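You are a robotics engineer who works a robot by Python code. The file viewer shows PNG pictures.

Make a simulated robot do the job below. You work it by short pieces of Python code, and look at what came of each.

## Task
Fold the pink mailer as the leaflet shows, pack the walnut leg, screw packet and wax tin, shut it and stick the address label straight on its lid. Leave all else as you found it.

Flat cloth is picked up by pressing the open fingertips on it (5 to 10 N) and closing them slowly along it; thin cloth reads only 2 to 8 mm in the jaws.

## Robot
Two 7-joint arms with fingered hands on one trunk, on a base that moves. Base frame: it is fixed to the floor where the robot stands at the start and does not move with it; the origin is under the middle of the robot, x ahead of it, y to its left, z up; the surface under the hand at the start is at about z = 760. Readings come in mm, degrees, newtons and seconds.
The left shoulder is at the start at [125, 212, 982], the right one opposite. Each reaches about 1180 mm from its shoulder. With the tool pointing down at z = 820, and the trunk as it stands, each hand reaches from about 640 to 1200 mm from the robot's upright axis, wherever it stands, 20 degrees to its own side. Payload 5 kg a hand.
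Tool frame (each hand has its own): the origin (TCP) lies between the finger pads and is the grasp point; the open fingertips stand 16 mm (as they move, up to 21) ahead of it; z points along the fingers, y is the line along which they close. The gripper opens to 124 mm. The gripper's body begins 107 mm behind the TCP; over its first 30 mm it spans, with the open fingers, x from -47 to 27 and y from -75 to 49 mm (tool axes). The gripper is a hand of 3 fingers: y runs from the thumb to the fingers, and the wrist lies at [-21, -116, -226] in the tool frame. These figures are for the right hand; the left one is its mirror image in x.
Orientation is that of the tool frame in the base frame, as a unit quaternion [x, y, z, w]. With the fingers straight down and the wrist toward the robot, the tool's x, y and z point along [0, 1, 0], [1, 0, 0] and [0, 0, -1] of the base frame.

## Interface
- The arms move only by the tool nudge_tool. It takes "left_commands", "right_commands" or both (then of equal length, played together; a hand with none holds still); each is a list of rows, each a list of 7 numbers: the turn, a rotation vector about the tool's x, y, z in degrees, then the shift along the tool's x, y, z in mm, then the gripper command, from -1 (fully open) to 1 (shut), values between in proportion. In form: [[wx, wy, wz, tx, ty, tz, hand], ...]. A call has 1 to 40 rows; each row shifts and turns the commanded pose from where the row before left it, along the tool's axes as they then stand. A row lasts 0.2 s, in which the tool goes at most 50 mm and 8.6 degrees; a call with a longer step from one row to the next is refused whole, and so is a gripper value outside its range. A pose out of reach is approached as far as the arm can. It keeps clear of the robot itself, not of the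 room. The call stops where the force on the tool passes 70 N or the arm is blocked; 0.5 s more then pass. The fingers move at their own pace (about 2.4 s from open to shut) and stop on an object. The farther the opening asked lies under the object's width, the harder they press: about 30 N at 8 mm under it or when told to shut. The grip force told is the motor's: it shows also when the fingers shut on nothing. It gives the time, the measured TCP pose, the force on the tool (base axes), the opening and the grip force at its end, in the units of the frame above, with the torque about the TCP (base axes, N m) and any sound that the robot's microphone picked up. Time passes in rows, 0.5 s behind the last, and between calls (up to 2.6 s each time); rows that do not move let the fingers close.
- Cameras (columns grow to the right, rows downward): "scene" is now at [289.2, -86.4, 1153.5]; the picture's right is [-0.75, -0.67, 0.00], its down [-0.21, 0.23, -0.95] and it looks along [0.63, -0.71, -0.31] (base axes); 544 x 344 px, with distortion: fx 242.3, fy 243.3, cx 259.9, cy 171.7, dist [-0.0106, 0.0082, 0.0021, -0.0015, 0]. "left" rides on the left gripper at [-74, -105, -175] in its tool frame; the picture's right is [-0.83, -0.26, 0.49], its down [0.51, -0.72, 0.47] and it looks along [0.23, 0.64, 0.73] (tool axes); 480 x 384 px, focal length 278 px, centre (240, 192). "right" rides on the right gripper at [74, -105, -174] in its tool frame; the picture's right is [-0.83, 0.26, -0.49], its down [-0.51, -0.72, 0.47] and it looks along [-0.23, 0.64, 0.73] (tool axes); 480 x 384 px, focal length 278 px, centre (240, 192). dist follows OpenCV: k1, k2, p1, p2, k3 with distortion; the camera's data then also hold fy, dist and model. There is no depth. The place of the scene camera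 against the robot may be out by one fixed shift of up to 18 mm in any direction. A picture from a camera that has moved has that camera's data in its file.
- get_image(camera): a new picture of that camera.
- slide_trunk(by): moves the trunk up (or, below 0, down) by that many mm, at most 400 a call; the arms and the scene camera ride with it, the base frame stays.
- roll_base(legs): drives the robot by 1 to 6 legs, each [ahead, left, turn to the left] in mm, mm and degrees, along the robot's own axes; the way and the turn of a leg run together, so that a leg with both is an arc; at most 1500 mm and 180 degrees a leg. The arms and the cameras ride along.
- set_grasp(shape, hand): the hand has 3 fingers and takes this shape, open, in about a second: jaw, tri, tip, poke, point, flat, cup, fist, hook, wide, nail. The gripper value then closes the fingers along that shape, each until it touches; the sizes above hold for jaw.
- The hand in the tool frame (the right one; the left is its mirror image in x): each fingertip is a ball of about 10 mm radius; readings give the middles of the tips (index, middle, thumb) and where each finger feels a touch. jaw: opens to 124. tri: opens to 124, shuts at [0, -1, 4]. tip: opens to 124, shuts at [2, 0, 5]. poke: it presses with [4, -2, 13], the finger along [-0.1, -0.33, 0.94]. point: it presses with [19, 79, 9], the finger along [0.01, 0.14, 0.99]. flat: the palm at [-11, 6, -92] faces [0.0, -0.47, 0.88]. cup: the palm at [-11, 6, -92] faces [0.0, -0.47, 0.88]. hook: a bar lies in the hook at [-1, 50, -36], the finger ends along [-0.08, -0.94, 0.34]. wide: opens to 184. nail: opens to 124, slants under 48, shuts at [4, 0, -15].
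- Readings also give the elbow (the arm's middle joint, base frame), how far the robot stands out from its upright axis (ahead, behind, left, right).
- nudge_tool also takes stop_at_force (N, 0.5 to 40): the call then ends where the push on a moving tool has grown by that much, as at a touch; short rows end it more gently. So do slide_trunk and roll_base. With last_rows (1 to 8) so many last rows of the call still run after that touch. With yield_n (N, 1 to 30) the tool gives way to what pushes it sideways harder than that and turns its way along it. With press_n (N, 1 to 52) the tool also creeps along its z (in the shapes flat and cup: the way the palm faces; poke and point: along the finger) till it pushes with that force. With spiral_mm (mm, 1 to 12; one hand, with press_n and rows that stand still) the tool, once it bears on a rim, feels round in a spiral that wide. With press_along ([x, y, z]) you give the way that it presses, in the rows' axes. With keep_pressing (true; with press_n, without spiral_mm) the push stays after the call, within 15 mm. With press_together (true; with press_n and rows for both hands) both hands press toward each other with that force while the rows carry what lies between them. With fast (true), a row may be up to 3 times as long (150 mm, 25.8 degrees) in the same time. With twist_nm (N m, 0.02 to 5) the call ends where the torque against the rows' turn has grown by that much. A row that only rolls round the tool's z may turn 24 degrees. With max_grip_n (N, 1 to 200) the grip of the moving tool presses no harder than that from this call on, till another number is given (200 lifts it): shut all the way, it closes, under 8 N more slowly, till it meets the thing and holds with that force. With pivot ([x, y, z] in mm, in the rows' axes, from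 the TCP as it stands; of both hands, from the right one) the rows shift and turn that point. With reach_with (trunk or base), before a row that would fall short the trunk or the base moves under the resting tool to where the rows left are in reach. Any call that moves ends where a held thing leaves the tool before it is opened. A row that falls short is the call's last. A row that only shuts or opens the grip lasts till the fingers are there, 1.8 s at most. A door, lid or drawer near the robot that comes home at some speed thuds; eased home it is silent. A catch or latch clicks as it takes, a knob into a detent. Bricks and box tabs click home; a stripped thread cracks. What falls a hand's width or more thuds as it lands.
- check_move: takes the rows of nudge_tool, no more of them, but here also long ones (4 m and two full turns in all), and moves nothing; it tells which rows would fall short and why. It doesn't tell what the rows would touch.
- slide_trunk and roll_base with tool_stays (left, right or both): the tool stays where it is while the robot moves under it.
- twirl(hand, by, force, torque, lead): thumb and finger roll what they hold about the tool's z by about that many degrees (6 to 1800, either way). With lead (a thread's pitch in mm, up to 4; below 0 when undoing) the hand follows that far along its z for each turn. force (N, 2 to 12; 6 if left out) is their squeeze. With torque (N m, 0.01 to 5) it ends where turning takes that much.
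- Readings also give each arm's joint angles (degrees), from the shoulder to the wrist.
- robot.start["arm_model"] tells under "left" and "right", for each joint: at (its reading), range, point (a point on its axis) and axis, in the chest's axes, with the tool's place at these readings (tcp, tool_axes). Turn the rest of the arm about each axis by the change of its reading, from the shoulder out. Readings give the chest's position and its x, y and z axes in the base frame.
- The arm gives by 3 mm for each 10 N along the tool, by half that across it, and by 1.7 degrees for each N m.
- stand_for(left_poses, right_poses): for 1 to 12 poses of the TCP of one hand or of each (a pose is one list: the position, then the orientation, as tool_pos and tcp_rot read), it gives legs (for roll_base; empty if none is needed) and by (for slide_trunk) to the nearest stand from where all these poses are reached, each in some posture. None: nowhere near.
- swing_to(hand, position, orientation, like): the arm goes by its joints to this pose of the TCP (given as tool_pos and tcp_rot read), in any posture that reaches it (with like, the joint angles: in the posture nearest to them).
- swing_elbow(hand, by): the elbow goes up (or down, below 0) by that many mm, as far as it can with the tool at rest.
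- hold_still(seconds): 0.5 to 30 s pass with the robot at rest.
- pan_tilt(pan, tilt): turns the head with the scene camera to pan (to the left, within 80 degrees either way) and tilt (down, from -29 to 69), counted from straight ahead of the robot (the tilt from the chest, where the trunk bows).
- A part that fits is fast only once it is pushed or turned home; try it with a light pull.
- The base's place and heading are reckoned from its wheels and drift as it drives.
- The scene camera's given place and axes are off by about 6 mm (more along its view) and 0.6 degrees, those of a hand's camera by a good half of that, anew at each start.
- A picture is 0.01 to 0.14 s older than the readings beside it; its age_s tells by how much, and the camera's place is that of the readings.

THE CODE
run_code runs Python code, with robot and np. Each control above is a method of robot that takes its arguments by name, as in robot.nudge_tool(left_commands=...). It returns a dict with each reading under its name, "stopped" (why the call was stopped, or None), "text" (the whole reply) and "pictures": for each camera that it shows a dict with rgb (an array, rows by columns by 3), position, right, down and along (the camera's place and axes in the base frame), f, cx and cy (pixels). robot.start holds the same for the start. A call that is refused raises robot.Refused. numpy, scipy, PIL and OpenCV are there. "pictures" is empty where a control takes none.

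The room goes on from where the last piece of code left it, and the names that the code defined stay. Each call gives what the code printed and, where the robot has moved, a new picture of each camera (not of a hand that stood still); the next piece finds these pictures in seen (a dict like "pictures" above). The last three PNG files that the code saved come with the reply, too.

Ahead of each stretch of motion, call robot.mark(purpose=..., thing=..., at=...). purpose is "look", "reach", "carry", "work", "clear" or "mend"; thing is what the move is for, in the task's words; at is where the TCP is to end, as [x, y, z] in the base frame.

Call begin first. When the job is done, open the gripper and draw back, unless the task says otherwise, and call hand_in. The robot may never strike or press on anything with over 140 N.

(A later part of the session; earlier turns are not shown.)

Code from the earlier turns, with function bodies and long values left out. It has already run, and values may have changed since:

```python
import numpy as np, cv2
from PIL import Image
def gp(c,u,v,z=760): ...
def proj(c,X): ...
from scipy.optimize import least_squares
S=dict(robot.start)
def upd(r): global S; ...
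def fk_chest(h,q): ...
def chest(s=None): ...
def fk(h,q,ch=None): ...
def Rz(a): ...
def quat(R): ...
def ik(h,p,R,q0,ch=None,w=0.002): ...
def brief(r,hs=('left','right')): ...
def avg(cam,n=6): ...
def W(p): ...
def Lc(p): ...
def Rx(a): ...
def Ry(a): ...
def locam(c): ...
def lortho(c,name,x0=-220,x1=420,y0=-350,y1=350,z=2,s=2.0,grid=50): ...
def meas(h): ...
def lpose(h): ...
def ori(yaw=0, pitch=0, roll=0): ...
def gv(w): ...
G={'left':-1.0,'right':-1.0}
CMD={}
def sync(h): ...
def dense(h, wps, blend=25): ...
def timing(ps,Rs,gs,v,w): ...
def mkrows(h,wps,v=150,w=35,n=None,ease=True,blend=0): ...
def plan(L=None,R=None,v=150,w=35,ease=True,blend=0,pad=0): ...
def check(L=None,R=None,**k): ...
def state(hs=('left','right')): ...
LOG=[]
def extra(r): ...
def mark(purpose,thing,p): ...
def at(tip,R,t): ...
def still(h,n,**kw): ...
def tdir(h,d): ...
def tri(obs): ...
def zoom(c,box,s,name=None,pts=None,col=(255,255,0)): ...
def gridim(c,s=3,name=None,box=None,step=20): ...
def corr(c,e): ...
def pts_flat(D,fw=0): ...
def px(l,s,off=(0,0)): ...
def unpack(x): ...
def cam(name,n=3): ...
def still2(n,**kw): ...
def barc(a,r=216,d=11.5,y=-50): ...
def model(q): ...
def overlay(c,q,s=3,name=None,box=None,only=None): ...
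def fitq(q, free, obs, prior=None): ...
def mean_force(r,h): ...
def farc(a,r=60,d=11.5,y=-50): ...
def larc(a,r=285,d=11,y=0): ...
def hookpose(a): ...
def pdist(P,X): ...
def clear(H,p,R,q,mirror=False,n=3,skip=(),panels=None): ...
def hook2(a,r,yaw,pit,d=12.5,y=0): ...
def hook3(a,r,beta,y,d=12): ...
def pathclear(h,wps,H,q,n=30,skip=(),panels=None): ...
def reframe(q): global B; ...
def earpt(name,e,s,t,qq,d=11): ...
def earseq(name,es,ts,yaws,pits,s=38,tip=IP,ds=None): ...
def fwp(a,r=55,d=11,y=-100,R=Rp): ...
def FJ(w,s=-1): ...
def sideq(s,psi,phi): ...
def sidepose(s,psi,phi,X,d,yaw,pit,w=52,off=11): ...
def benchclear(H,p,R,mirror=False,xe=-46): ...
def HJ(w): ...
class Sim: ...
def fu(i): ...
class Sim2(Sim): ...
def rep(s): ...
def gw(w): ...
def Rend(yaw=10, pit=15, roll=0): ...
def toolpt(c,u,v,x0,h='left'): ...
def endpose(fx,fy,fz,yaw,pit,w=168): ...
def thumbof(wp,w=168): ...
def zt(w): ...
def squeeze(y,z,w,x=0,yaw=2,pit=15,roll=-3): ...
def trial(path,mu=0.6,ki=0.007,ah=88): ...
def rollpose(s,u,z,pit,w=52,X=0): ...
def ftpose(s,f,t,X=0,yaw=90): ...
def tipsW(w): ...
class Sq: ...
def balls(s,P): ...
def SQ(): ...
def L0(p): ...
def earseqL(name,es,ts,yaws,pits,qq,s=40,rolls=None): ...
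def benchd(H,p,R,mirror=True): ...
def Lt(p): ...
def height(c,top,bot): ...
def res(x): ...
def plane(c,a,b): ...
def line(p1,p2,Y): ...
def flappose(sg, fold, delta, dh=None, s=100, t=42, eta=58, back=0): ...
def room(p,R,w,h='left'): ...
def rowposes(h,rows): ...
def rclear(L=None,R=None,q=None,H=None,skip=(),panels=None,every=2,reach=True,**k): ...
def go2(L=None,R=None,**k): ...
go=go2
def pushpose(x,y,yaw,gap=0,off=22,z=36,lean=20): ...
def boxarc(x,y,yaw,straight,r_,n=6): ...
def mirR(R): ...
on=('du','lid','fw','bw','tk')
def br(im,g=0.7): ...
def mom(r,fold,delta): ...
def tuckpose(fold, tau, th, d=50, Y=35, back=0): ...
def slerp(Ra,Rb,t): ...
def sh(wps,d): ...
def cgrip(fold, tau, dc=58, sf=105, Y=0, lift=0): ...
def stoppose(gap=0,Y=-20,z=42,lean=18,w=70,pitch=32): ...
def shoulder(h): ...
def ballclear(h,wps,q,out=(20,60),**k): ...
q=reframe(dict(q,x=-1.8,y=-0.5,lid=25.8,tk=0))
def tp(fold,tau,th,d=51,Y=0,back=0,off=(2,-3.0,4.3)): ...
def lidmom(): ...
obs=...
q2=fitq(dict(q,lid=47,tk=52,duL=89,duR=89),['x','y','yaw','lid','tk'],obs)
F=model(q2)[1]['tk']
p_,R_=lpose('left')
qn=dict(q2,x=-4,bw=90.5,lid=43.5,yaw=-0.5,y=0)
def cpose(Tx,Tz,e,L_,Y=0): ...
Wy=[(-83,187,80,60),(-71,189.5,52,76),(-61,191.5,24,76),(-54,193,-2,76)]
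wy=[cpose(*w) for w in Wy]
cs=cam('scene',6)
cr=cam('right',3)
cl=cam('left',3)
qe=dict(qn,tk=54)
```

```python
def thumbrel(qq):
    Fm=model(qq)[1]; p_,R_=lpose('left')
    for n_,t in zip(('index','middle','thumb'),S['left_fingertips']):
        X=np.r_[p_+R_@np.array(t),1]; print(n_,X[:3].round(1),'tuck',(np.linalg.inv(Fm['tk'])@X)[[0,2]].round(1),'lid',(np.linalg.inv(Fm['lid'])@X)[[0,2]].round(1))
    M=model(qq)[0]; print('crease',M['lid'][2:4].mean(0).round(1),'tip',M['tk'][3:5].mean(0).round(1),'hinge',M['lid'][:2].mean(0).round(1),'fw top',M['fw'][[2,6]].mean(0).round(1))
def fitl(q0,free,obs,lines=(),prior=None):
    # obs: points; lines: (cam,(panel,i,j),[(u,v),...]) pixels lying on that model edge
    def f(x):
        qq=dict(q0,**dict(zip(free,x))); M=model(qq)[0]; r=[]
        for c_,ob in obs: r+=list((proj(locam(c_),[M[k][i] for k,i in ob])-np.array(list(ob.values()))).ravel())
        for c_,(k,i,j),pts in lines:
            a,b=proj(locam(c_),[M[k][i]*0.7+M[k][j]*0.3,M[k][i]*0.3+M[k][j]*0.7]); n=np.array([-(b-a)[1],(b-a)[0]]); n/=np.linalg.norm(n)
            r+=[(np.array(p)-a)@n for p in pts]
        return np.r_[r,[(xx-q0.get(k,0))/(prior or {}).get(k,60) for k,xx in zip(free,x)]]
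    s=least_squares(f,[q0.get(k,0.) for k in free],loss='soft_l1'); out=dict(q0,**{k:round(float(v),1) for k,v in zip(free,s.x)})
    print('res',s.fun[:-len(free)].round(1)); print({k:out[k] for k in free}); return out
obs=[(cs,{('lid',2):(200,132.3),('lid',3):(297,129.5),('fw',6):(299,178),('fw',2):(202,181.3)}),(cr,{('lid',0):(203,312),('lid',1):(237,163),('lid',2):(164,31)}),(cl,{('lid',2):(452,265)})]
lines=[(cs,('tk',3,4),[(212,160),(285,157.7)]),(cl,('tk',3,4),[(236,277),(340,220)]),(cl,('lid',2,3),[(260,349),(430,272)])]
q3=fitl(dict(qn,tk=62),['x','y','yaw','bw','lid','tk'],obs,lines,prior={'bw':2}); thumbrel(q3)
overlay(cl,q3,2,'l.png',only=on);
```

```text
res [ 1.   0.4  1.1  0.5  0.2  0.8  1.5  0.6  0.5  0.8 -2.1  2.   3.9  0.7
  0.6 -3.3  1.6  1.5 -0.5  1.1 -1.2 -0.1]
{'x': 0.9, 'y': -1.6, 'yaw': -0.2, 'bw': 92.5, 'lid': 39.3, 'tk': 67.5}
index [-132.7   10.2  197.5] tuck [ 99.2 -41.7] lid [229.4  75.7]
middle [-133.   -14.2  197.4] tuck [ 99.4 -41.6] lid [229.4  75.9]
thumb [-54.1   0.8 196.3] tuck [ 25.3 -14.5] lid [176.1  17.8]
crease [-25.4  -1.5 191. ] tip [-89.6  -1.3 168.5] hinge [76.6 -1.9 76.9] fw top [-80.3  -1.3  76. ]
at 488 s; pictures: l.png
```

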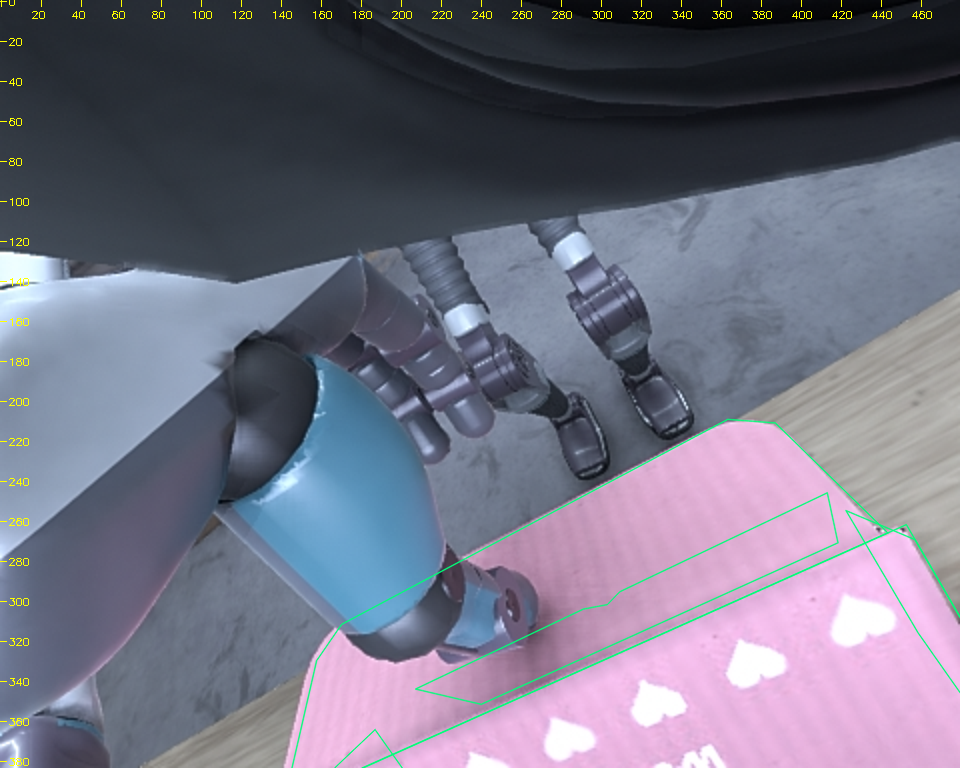

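```python
def cg(qq,alpha,tau,dc=57,L_=78.5):
    qq=dict(qq,lid=180-qq['bw']-alpha,tk=tau); Fm=model(qq)[1]
    A=(Fm['tk']@np.array([dc,0,-11.3,1]))[:3]; a=np.linalg.inv(Fm['lid'])@np.r_[A,1]
    sf=a[0]-np.sqrt(L_**2-(a[2]+13.3)**2); Tt=(Fm['lid']@np.array([sf,0,-13.3,1]))[:3]
    e=np.degrees(np.arctan2(Tt[2]-A[2],Tt[0]-A[0]))
    return (Tt[0],Tt[2],e,76),round(sf),A[[0,2]].round(1)
qc=dict(q3,bw=91.5,x=0.5,y=-1,yaw=-0.2)
CG=[(48,62),(45,75),(42,88),(38,98),(34,104),(28,104.5,55),(22,104,52),(18,102,46)]
for a in CG: print(a,np.round(cg(qc,*a)[0],1),cg(qc,*a)[1:])
off=Lc(CMD['left'][0])-lpose('left')[0]; print(off)
Wy=[(-40,201.5,-5,76),(-26,204.5,-6,76),(-15,199.5,-4,76)]+[cg(qc,*a)[0] for a in CG[:3]]
wy=[cpose(*w) for w in Wy]
check(L=wy+[cpose(*cg(qc,*a)[0]) for a in CG[3:]],v=45,w=20)
```

```text
(48, 62) [ -4.4 187.8  -0.   76. ] (137, array([-82.9, 187.8]))
(45, 75) [ -8.8 182.   11.5  76. ] (135, array([-85.7, 166.4]))
(42, 88) [-10.6 174.2  20.9  76. ] (131, array([-83.9, 146.2]))
(38, 98) [-11.6 163.5  27.3  76. ] (123, array([-81.3, 127.5]))
(34, 104) [-12.4 153.7  31.3  76. ] (117, array([-79.4, 112.8]))
(28, 104.5, 55) [-16.4 142.   34.1  76. ] (113, array([-81.4,  98. ]))
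(22, 104, 52) [-19.2 130.4  35.9  76. ] (110, array([-82.8,  84.4]))
(18, 102, 46) [-17.9 122.   32.6  76. ] (105, array([-84. ,  79.7]))
[ 3.50339464  0.55137705 -2.55880607]
20 rows: every row is in reach
left fingertips at the last pose, as now bent (base frame): [[487.0, -899.0, 842.0], [484.0, -923.0, 842.0], [550.0, -916.0, 886.0]]
at 488 s; pictures: scene
```

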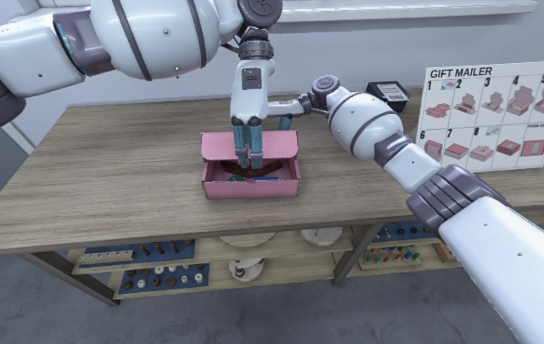

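```python
cp=lambda w:cpose(w[0]+1.5,w[1]-1.5,w[2],76)
wy=[cp(w) for w in Wy]
mark('work','tuck flap',wy[-1][0])
r=go(L=wy,v=35,w=14,blend=0.12,pad=3); lidmom()
qe=dict(qc,lid=180-91.5-42,tk=88)
cs=cam('scene',6); cr=cam('right',3); cl=cam('left',3); overlay(cs,qe,8,'s.png',box=(180,100,320,210),only=on); overlay(cl,qe,2,'l.png',only=on); Image.fromarray(br(overlay(cr,qe,2,None,only=on),0.6)).save('r.png'); thumbrel(qe)
```

```text
left err [-9.4 -0.6  7.8] ang 0.2
t 493.1 stopped None
left: p=[-55.9, 0.9, 170.5] z=[0.36, 0.0, -0.93] y=[-0.93, -0.0, -0.36] F=[-17.5, -0.6, 14.5] w=47.4 gf=0.1
   tips=[[-88.3, 8.8, 154.4], [-87.9, -14.6, 153.9], [-44.0, 2.8, 176.3]] J=[124, 29, -93, 101, 107, -92, -106] el=[-185.0, 392.0, 438.0]
  >> left_mean force: [-17.45, 2.37, 14.66]
  >> left_touch: [-, [18.9, 34.2, 14.7], [-7.1, -13.1, 11.0]]
  >> right_mean force: [13.83, -1.86, -2.52]
  >> right_touch: [[13.5, 46.2, 12.2], -, [9.1, -46.3, 6.3]]
  >> left joints allow a turn about the tool's z of: [90.0, -200.0]
F [-17.6   0.1  14.7] T [  54. -104.  120.] hinge moment 257 line [-53.   6. 174.] right F [14.  -0.1 -2.5]
index [-88.3   8.8 154.4] tuck [ 54.2 -20.1] lid [175.   53.5]
middle [-87.9 -14.6 153.9] tuck [ 54.2 -19.5] lid [174.4  53.5]
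thumb [-44.    2.8 176.3] tuck [ 7.6 -3.6] lid [156.8   7.5]
crease [-36.2  -0.9 179.4] tip [-83.4  -0.7 130.4] hinge [77.5 -1.3 77. ] fw top [-80.7  -0.7  76. ]
at 493 s; pictures: scene, right, left, s.png, l.png, r.png
```

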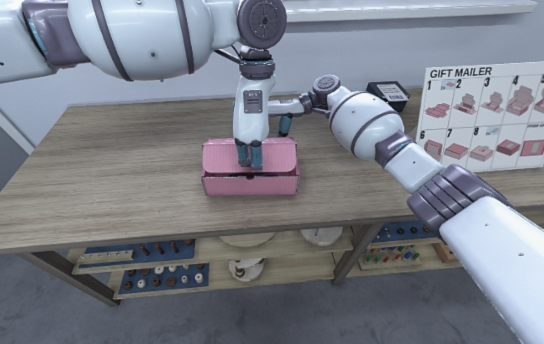

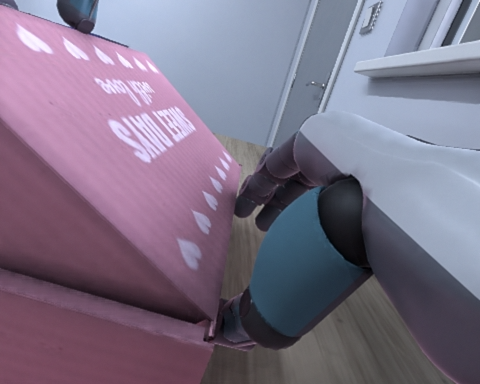

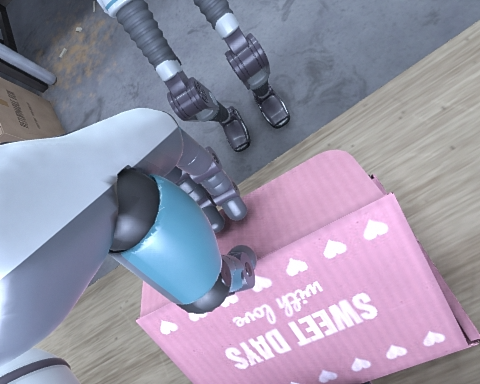

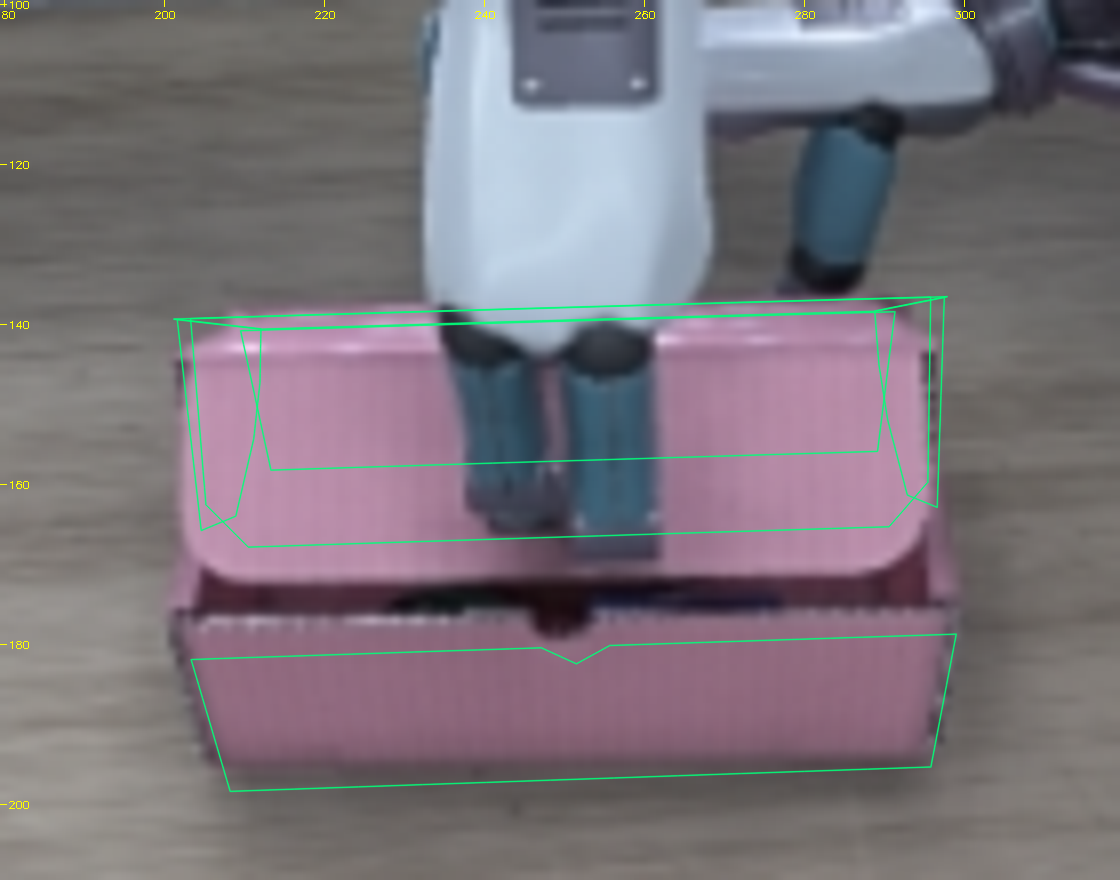

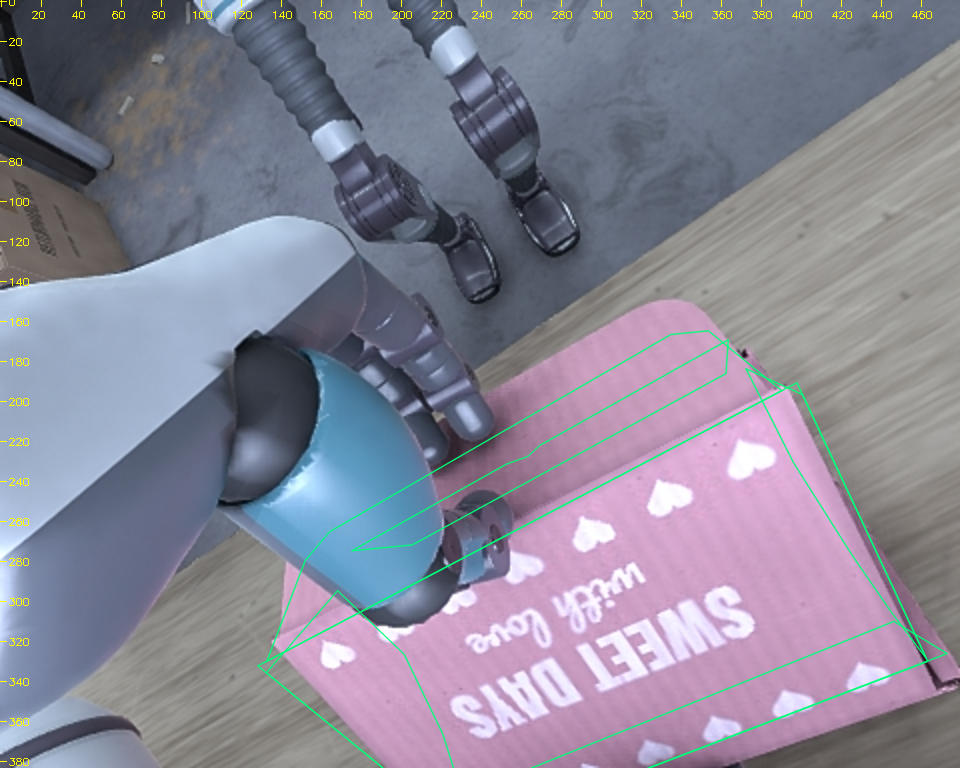

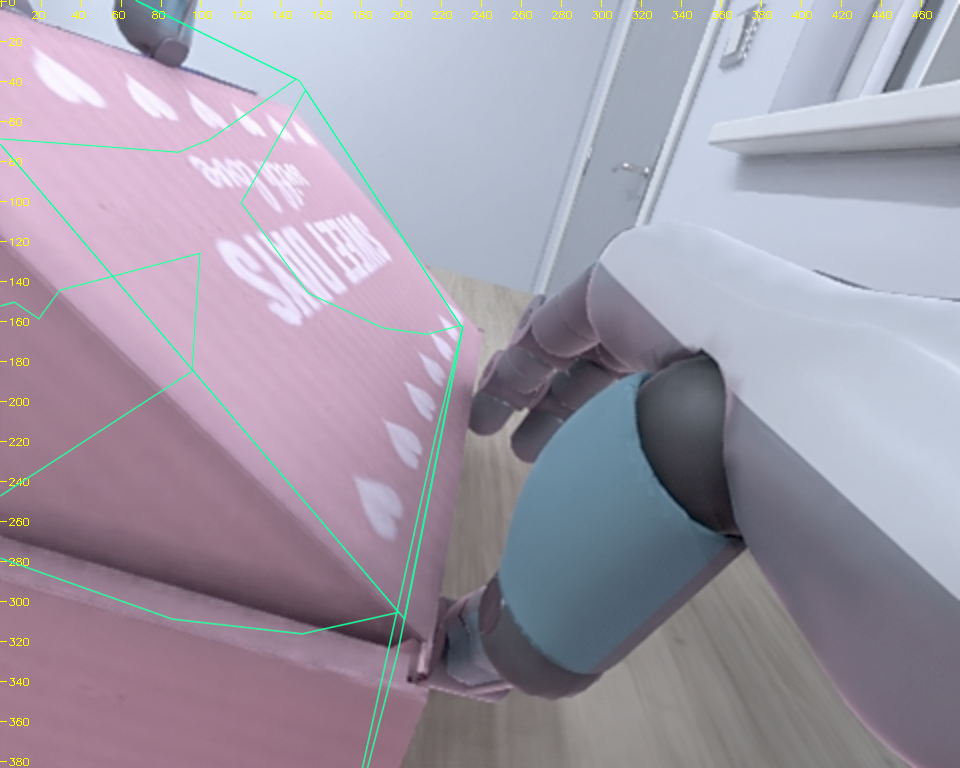

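```python
w_=cpose(-47.5,177.5,30,48)
print(w_[0],Lc(CMD['left'][0]),lpose('left')[0])
mark('mend','tuck flap',w_[0])
r=go(L=[w_],v=14,w=8,pad=4); lidmom(); print(S['left_fingertips'])
cs=cam('scene',6); cr=cam('right',3); cl=cam('left',3); overlay(cs,qe,8,'s.png',box=(180,100,320,210),only=on); overlay(cl,qe,2,'l.png',only=on); Image.fromarray(br(overlay(cr,qe,2,None,only=on),0.6)).save('r.png'); thumbrel(qe)
```

```text
[-70.71762239   1.5        168.71410162] [-46.46792753   1.5        162.69362786] [-55.91329407   0.92171979 170.5       ]
left err [-2.6  0.6  1.3] ang 0.5
t 495.7 stopped stopped in row 11 (left hand): the held thing left the tool; the commanded pose is now the measured one
left: p=[-73.3, 2.1, 170.0] z=[0.49, -0.0, -0.87] y=[-0.87, -0.0, -0.49] F=[-0.9, 0.7, 0.9] w=23.2 gf=16.2
   tips=[[-84.7, 10.8, 160.3], [-89.1, -13.0, 157.7], [-65.4, 3.1, 174.6]] J=[125, 31, -94, 110, 99, -88, -100] el=[-195.0, 408.0, 446.0]
  >> left_touch: [-, [11.3, 16.2, 14.3], -]
  >> left joints allow a turn about the tool's z of: [130.0, -200.0]
  >> stopped in row 11 (left hand): the held thing left the tool; the commanded pose is now the measured one
F [-17.6   0.1  14.7] T [ -1.  10. -40.] hinge moment 634 line [-74.   1. 170.] right F [14.  -0.1 -2.5]
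[[-8.7, 14.7, 2.8], [15.1, 19.8, 2.9], [-1.0, -9.2, -0.1]]
index [-84.7  10.8 160.3] tuck [ 47.4 -21.7] lid [176.3  46.7]
middle [-89.1 -13.  157.7] tuck [ 52.3 -23. ] lid [177.8  51.4]
thumb [-65.4   3.1 174.6] tuck [ 23.7 -17.7] lid [171.5  23. ]
crease [-36.2  -0.9 179.4] tip [-83.4  -0.7 130.4] hinge [77.5 -1.3 77. ] fw top [-80.7  -0.7  76. ]
at 496 s; pictures: scene, right, left, s.png, l.png, r.png
```

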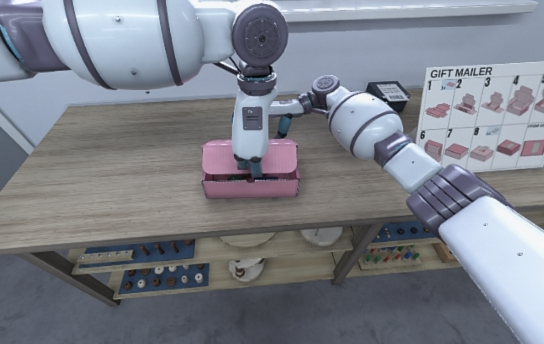

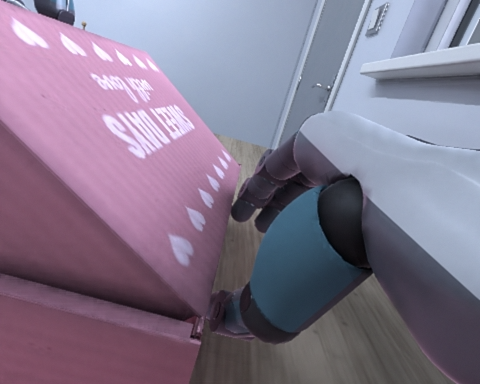

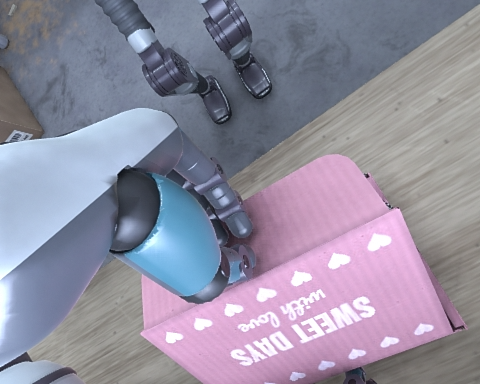

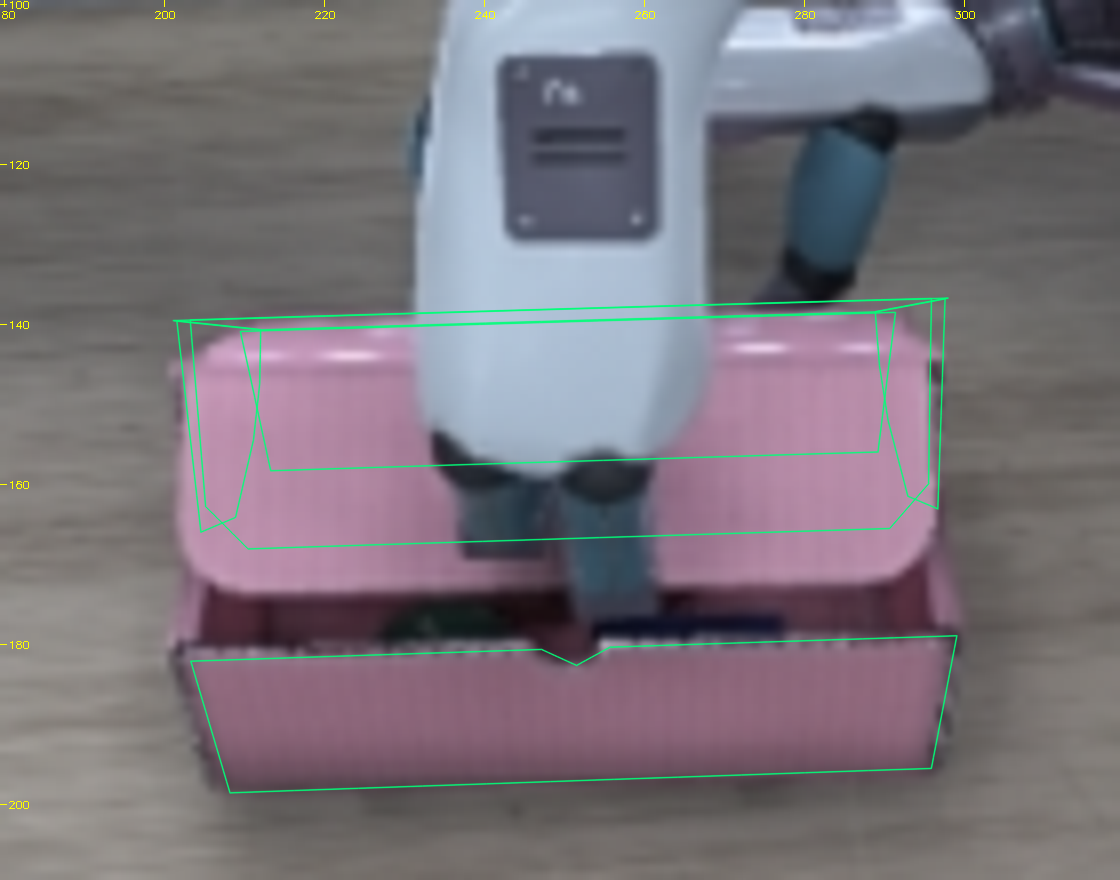

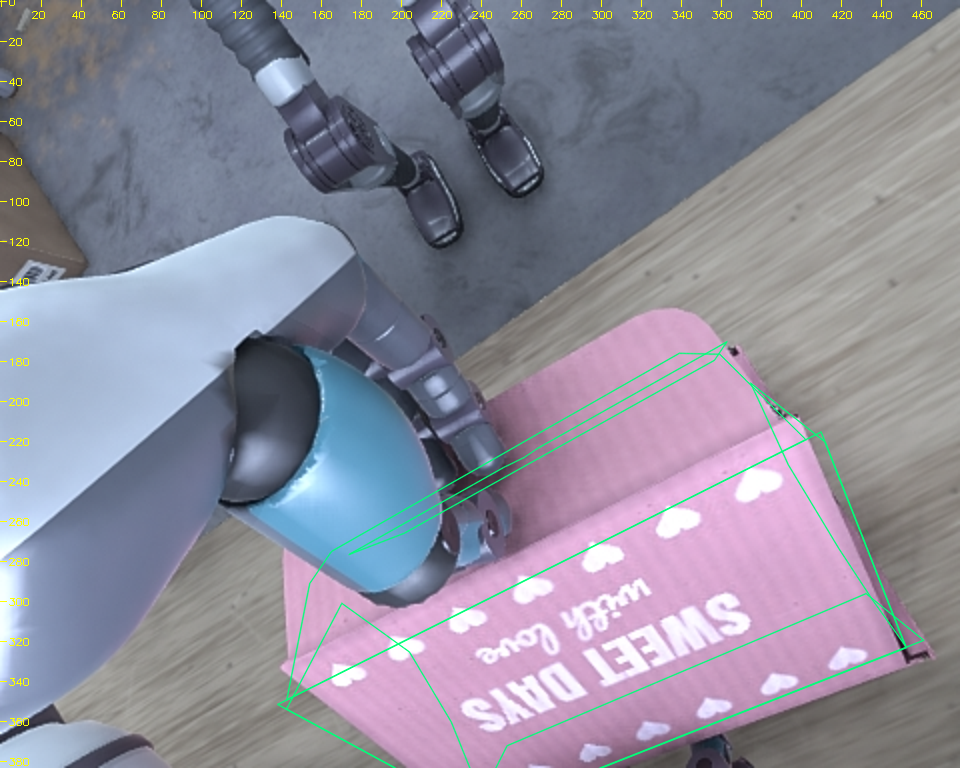

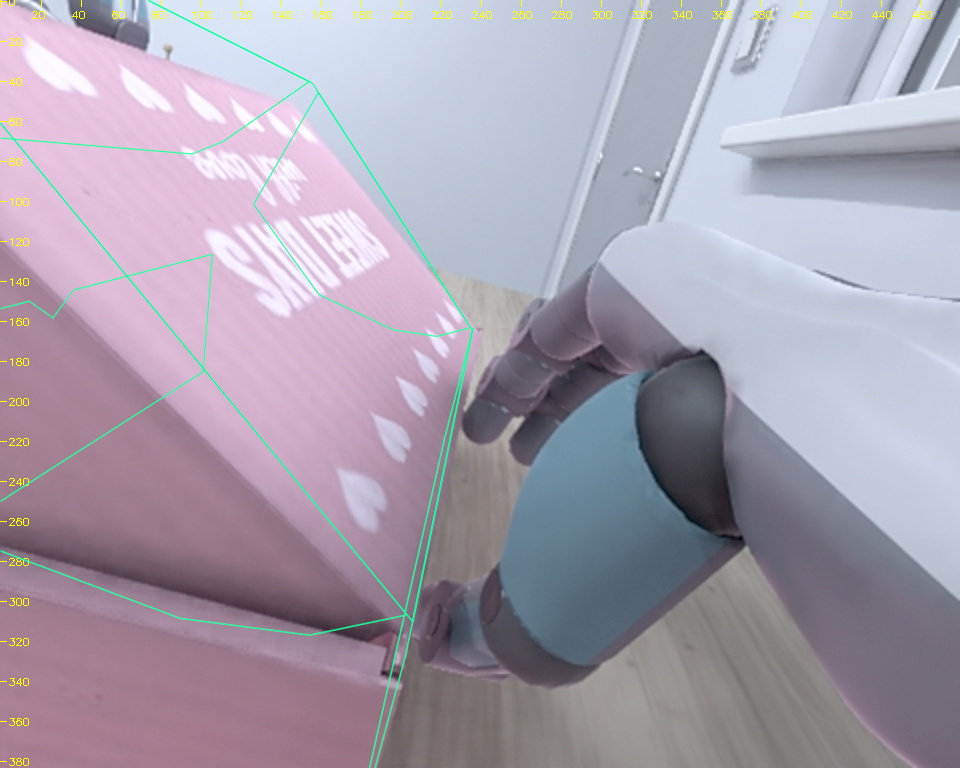

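```python
state(); print(S['right_fingertips'],S['right_gripper_width'],G)
obs=[(cs,{('lid',2):(201,145.5),('lid',3):(297.3,144),('fw',6):(299,178.7),('fw',2):(202,181.2)}),(cr,{('lid',0):(195,315),('lid',1):(238,163),('lid',2):(146,50)}),(cl,{('lid',2):(400,210),('lid',1):(452,328),('fw',2):(365,173)})]
lines=[(cs,('tk',3,4),[(212,173.6),(285,172.3)]),(cl,('tk',3,4),[(246,192),(310,159)]),(cl,('lid',2,3),[(250,282),(380,219)])]
q3=fitl(dict(qe,tk=75),['x','y','yaw','bw','lid','tk'],obs,lines,prior={'bw':2}); thumbrel(q3)
overlay(cl,q3,2,'l.png',only=on);
```

```text
left: p=[-73.3, 2.1, 170.0] z=[0.49, -0.0, -0.87] y=[-0.87, -0.0, -0.49] F=[-0.9, 0.7, 0.9] w=23.2 gf=16.2
   tips=[[-84.7, 10.8, 160.3], [-89.1, -13.0, 157.7], [-65.4, 3.1, 174.6]] J=[125, 31, -94, 110, 99, -88, -100] el=[-195.0, 408.0, 446.0]
right: p=[96.3, -22.3, 48.7] z=[-0.3, 0.51, -0.81] y=[0.1, 0.86, 0.5] F=[0.6, 0.1, 0.3] w=61.1 gf=5.8
   tips=[[90.6, 13.7, 67.4], [114.4, 17.8, 61.4], [90.6, -53.8, 26.2]] J=[88, 20, -51, 53, 120, -81, -68] el=[-248.0, -365.0, 194.0]
[[8.8, 39.8, 4.8], [-15.9, 42.7, 4.6], [0.5, -38.9, 4.0]] 61.1 {'left': 0.564516129032258, 'right': -0.12903225806451624}
res [ 0.7 -1.1  0.9 -0.6 -0.1  1.3  1.1 -0.2  0.3  0.1  0.   3.1  2.6  0.3
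  0.4 -2.  -1.7  0.2  0.5 -0.1  2.7  2.2  2.3 -0.4 -2.1 -1.2]
{'x': 0.5, 'y': -2.5, 'yaw': -1.9, 'bw': 91.6, 'lid': 51.5, 'tk': 57.1}
index [-84.7  10.8 160.3] tuck [40.6 -5.8] lid [180.   30.9]
middle [-89.1 -13.  157.7] tuck [44.9 -4.7] lid [181.3  35.1]
thumb [-65.4   3.1 174.6] tuck [ 17.3 -12.5] lid [172.9   7.7]
crease [-44.9  -1.  168.8] tip [-108.7    1.1  145.4] hinge [77.3 -5.  77. ] fw top [-80.7   0.2  76. ]
at 496 s; pictures: l.png
```

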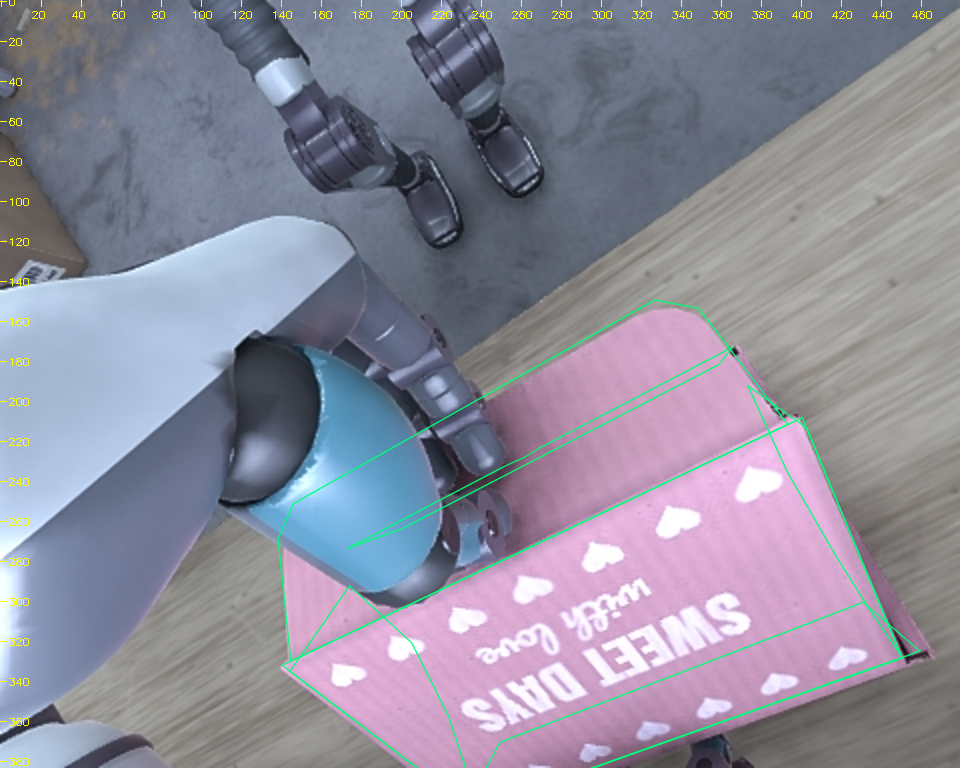

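```python
r=upd(robot.hold_still(seconds=0.5)); LOG.append(r); state(); extra(r); lidmom(); print(S['left_fingertips'])
cs=cam('scene',6); cr=cam('right',3); cl=cam('left',3); thumbrel(q3)
overlay(cl,q3,3,'l.png',only=on,box=(120,120,480,384)); overlay(cs,q3,8,'s.png',box=(180,120,320,210),only=on);
```

```text
left: p=[-73.2, 2.0, 170.3] z=[0.5, -0.0, -0.87] y=[-0.87, -0.0, -0.5] F=[-0.4, 0.3, 1.4] w=23.6 gf=0.0
   tips=[[-89.6, 9.7, 155.2], [-91.2, -13.5, 154.3], [-50.9, 1.8, 179.1]] J=[125, 31, -94, 110, 99, -88, -100] el=[-195.0, 408.0, 446.0]
right: p=[96.4, -22.4, 48.8] z=[-0.3, 0.51, -0.81] y=[0.1, 0.86, 0.5] F=[0.2, 0.1, 0.3] w=62.9 gf=1.8
   tips=[[90.7, 15.3, 67.9], [114.5, 17.7, 61.5], [90.6, -55.8, 24.5]] J=[88, 20, -51, 53, 120, -81, -68] el=[-248.0, -365.0, 194.0]
  >> left_mean force: [-0.51, -0.2, 1.63]
  >> left_touch: [[-13.7, 23.5, 16.5], [9.8, 21.4, 17.1], -]
  >> right_mean force: [0.19, -0.37, -0.26]
F [-0.5 -0.3  1.6] T [ -9. -11.  20.] hinge moment 195 line [-69.   1. 171.] right F [ 0.2 -0.3 -0.3]
[[-7.7, 21.7, 5.0], [15.5, 23.6, 5.0], [0.2, -23.7, 3.4]]
index [-89.6   9.7 155.2] tuck [46.9 -2.7] lid [180.8  37.9]
middle [-91.2 -13.5 154.3] tuck [48.  -2.2] lid [180.9  39.2]
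thumb [-50.9   1.8 179.1] tuck [  2.2 -11.7] lid [164.   -4.6]
crease [-44.9  -1.  168.8] tip [-108.7    1.1  145.4] hinge [77.3 -5.  77. ] fw top [-80.7   0.2  76. ]
at 496 s; pictures: scene, l.png, s.png
```

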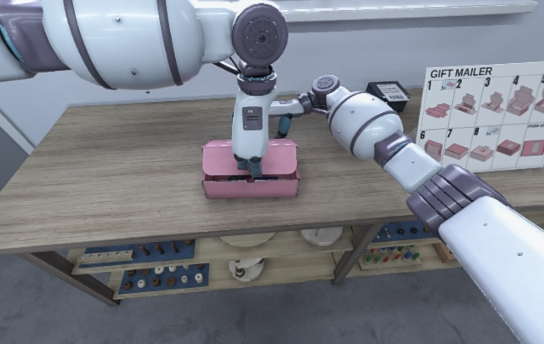

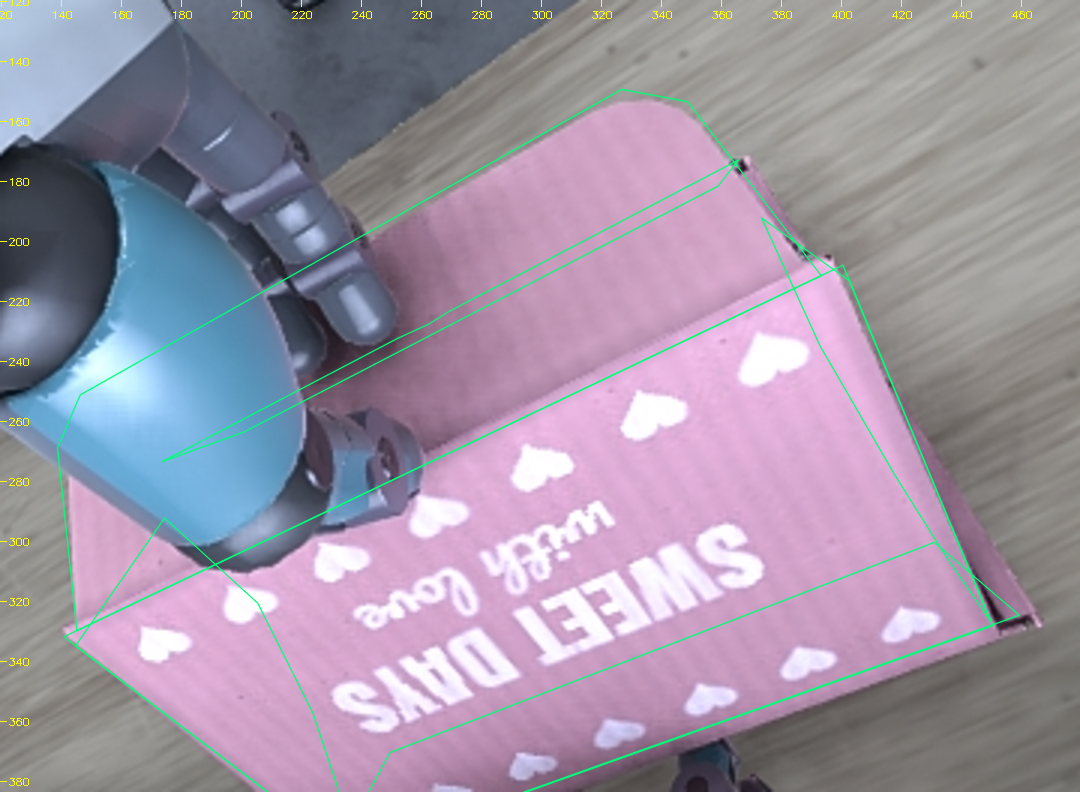

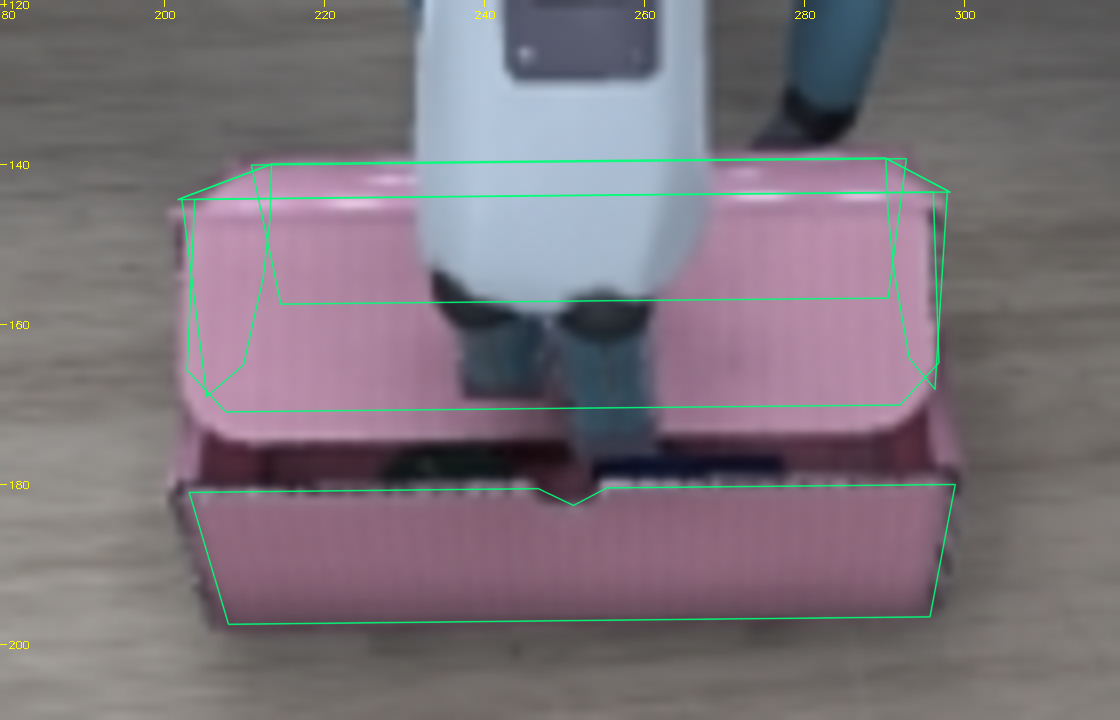

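```python
qc=dict(q3,x=0.5,y=-1,yaw=-1.3,bw=91.5,lid=52.5,tk=67.5); thumbrel(qc)
def cg(qq,alpha,tau,dc=48,L_=77,lift=0,ro=12):
    qq=dict(qq,lid=180-qq['bw']-alpha,tk=tau); Fm=model(qq)[1]
    A=(Fm['tk']@np.array([dc,0,-ro,1]))[:3]; a=np.linalg.inv(Fm['lid'])@np.r_[A,1]
    sf=a[0]-np.sqrt(L_**2-(a[2]+13+lift)**2); Tt=(Fm['lid']@np.array([sf,0,-13-lift,1]))[:3]
    e=np.degrees(np.arctan2(Tt[2]-A[2],Tt[0]-A[0])); print((alpha,tau),'A',A[[0,2]].round(1),'T',Tt[[0,2]].round(1),'s %.0f e %.1f'%(sf,e))
    return A[0],A[2],e
def apose(Ax,Az,e,w=55,Y=0,bias=(2.5,-1.3),yaw=-1.3):
    e=np.radians(e); y=np.array([-np.cos(e),0,-np.sin(e)]); x=np.array([0,-1,0.]); R=Rz(yaw)@np.array([x,y,np.cross(x,y)]).T
    return (np.array([Ax+bias[0],Y-2,Az+bias[1]])-R@np.array([3.5,w/2+10.5,5]),R,gv(w))
G['left']=gv(24); sync('left')
wy=[apose(-90.2,154.3,35,40,bias=(1,-0.5)),apose(-90,153.5,36,55,bias=(1.5,-1)),apose(*cg(qc,36,80,47,lift=14)),apose(*cg(qc,35.5,92,48,lift=4)),apose(*cg(qc,34,103,49,ro=11.5))]
for w in wy: print(w[0].round(1))
mark('work','tuck flap',wy[-1][0])
r=go(L=wy[:2],v=20,w=10,pad=2); lidmom(); print(S['left_fingertips']); thumbrel(qc)
```

```text
index [-89.6   9.7 155.2] tuck [ 43.2 -12.7] lid [181.3  35.1]
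middle [-91.2 -13.5 154.3] tuck [ 44.7 -12.6] lid [181.7  36.5]
thumb [-50.9   1.8 179.1] tuck [ -2.4 -12.9] lid [164.   -7.1]
crease [-4.630e+01  1.000e-01  1.669e+02] tip [-104.2    1.4  131.4] hinge [77.5 -2.7 77. ] fw top [-80.7   0.8  76. ]
(36, 80) A [-88.4 142.9] T [-22.8 183.3] s 144 e 31.6
(35.5, 92) A [-83.5 132.4] T [-12.5 162. ] s 123 e 22.6
(34, 103) A [-77.6 120.9] T [ -5.9 148.9] s 109 e 21.3
[-67.    1.  175.4]
[-60.6   0.9 178.9]
[-56.1   0.8 165.8]
[-47.8   0.7 150.4]
[-41.5   0.7 138.1]
left err [ 0.4 -1.2 -0.2] ang 0.5
t 498.3 stopped None
left: p=[-60.2, -0.3, 178.7] z=[0.58, -0.01, -0.81] y=[-0.81, 0.02, -0.58] F=[-0.7, -0.2, 0.6] w=56.9 gf=0.0
   tips=[[-89.5, 9.3, 151.9], [-88.9, -15.1, 153.7], [-27.7, -1.1, 198.2]] J=[126, 31, -94, 112, 94, -87, -100] el=[-196.0, 412.0, 457.0]
  >> left_mean force: [-0.46, 0.34, 1.74]
  >> left_touch: [[-13.3, 42.2, 15.7], -, -]
  >> right_mean force: [-0.01, -0.44, 0.16]
  >> left joints allow a turn about the tool's z of: [140.0, -270.0]
F [-0.5  0.3  1.7] T [23. 53. 30.] hinge moment 248 line [-85.  16. 169.] right F [ 0.  -0.4  0.2]
[[-9.0, 39.6, 4.7], [15.4, 37.6, 3.9], [0.0, -37.8, 3.0]]
index [-89.5   9.3 151.9] tuck [44.9 -9.9] lid [179.3  37.7]
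middle [-88.9 -15.1 153.7] tuck [ 42.9 -10.8] lid [179.4  35.5]
thumb [-27.7  -1.1 198.2] tuck [-32.2 -17. ] lid [156.4 -36.3]
crease [-4.630e+01  1.000e-01  1.669e+02] tip [-104.2    1.4  131.4] hinge [77.5 -2.7 77. ] fw top [-80.7   0.8  76. ]
at 498 s; pictures: scene, right, left
```

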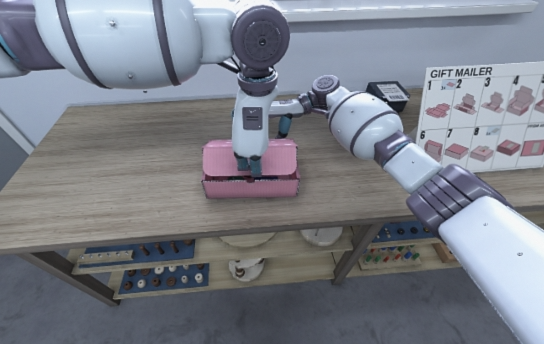

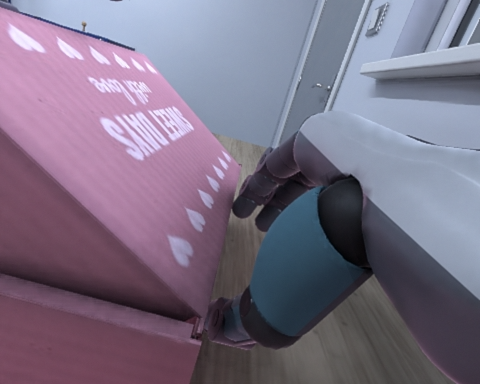

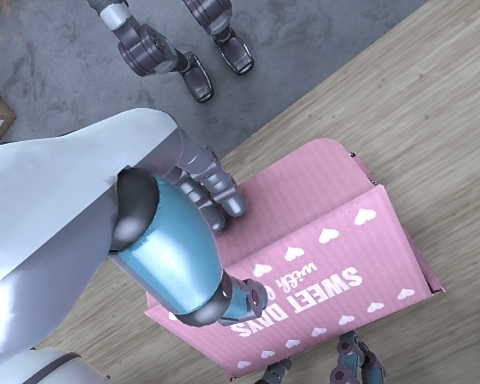

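```python
r=go(L=wy[2:],v=24,w=10,blend=0.1,pad=3,stop_at_force=8); lidmom()
qe=dict(qc,lid=180-91.5-34,tk=103); thumbrel(qe)
cs=cam('scene',6); cr=cam('right',3); cl=cam('left',4); overlay(cs,qe,8,'s.png',box=(180,120,320,210),only=on); overlay(cl,qe,3,'l.png',only=on,box=(120,80,480,384)); Image.fromarray(br(overlay(cr,qe,2,None,only=on),0.6)).save('r.png')
```

```text
left err [-0.5 -2.   1.4] ang 0.4
t 501.8 stopped None
left: p=[-41.9, -1.2, 139.5] z=[0.36, -0.01, -0.93] y=[-0.93, 0.02, -0.36] F=[-4.3, -0.6, 1.3] w=55.6 gf=0.2
   tips=[[-74.5, 8.3, 121.2], [-76.5, -15.4, 121.1], [-5.6, -2.0, 150.2]] J=[122, 28, -94, 98, 105, -91, -109] el=[-184.0, 386.0, 420.0]
  >> left_mean force: [-3.94, -0.39, 2.46]
  >> left_touch: [[-7.1, 30.9, 10.7], [17.3, 34.2, 14.7], -]
  >> right_mean force: [2.96, -0.29, 0.09]
  >> right_touch: [[16.1, 43.6, 8.1], -, [9.7, -46.4, 7.3]]
  >> left joints allow a turn about the tool's z of: [90.0, -210.0]
F [-3.9 -0.9  2.5] T [-20. 159. -50.] hinge moment 220 line [-58. -12. 110.] right F [3.  0.1 0.1]
index [-74.5   8.3 121.2] tuck [47.6 -8.8] lid [150.9  48.4]
middle [-76.5 -15.4 121.1] tuck [ 48.2 -10.2] lid [152.1  49.3]
thumb [ -5.6  -2.  150.2] tuck [-4.2 45.3] lid [109.8 -14.3]
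crease [-4.930e+01  1.000e-01  1.625e+02] tip [-73.7   0.7  99. ] hinge [77.5 -2.7 77. ] fw top [-80.7   0.8  76. ]
at 502 s; pictures: scene, left, s.png, l.png, r.png
```

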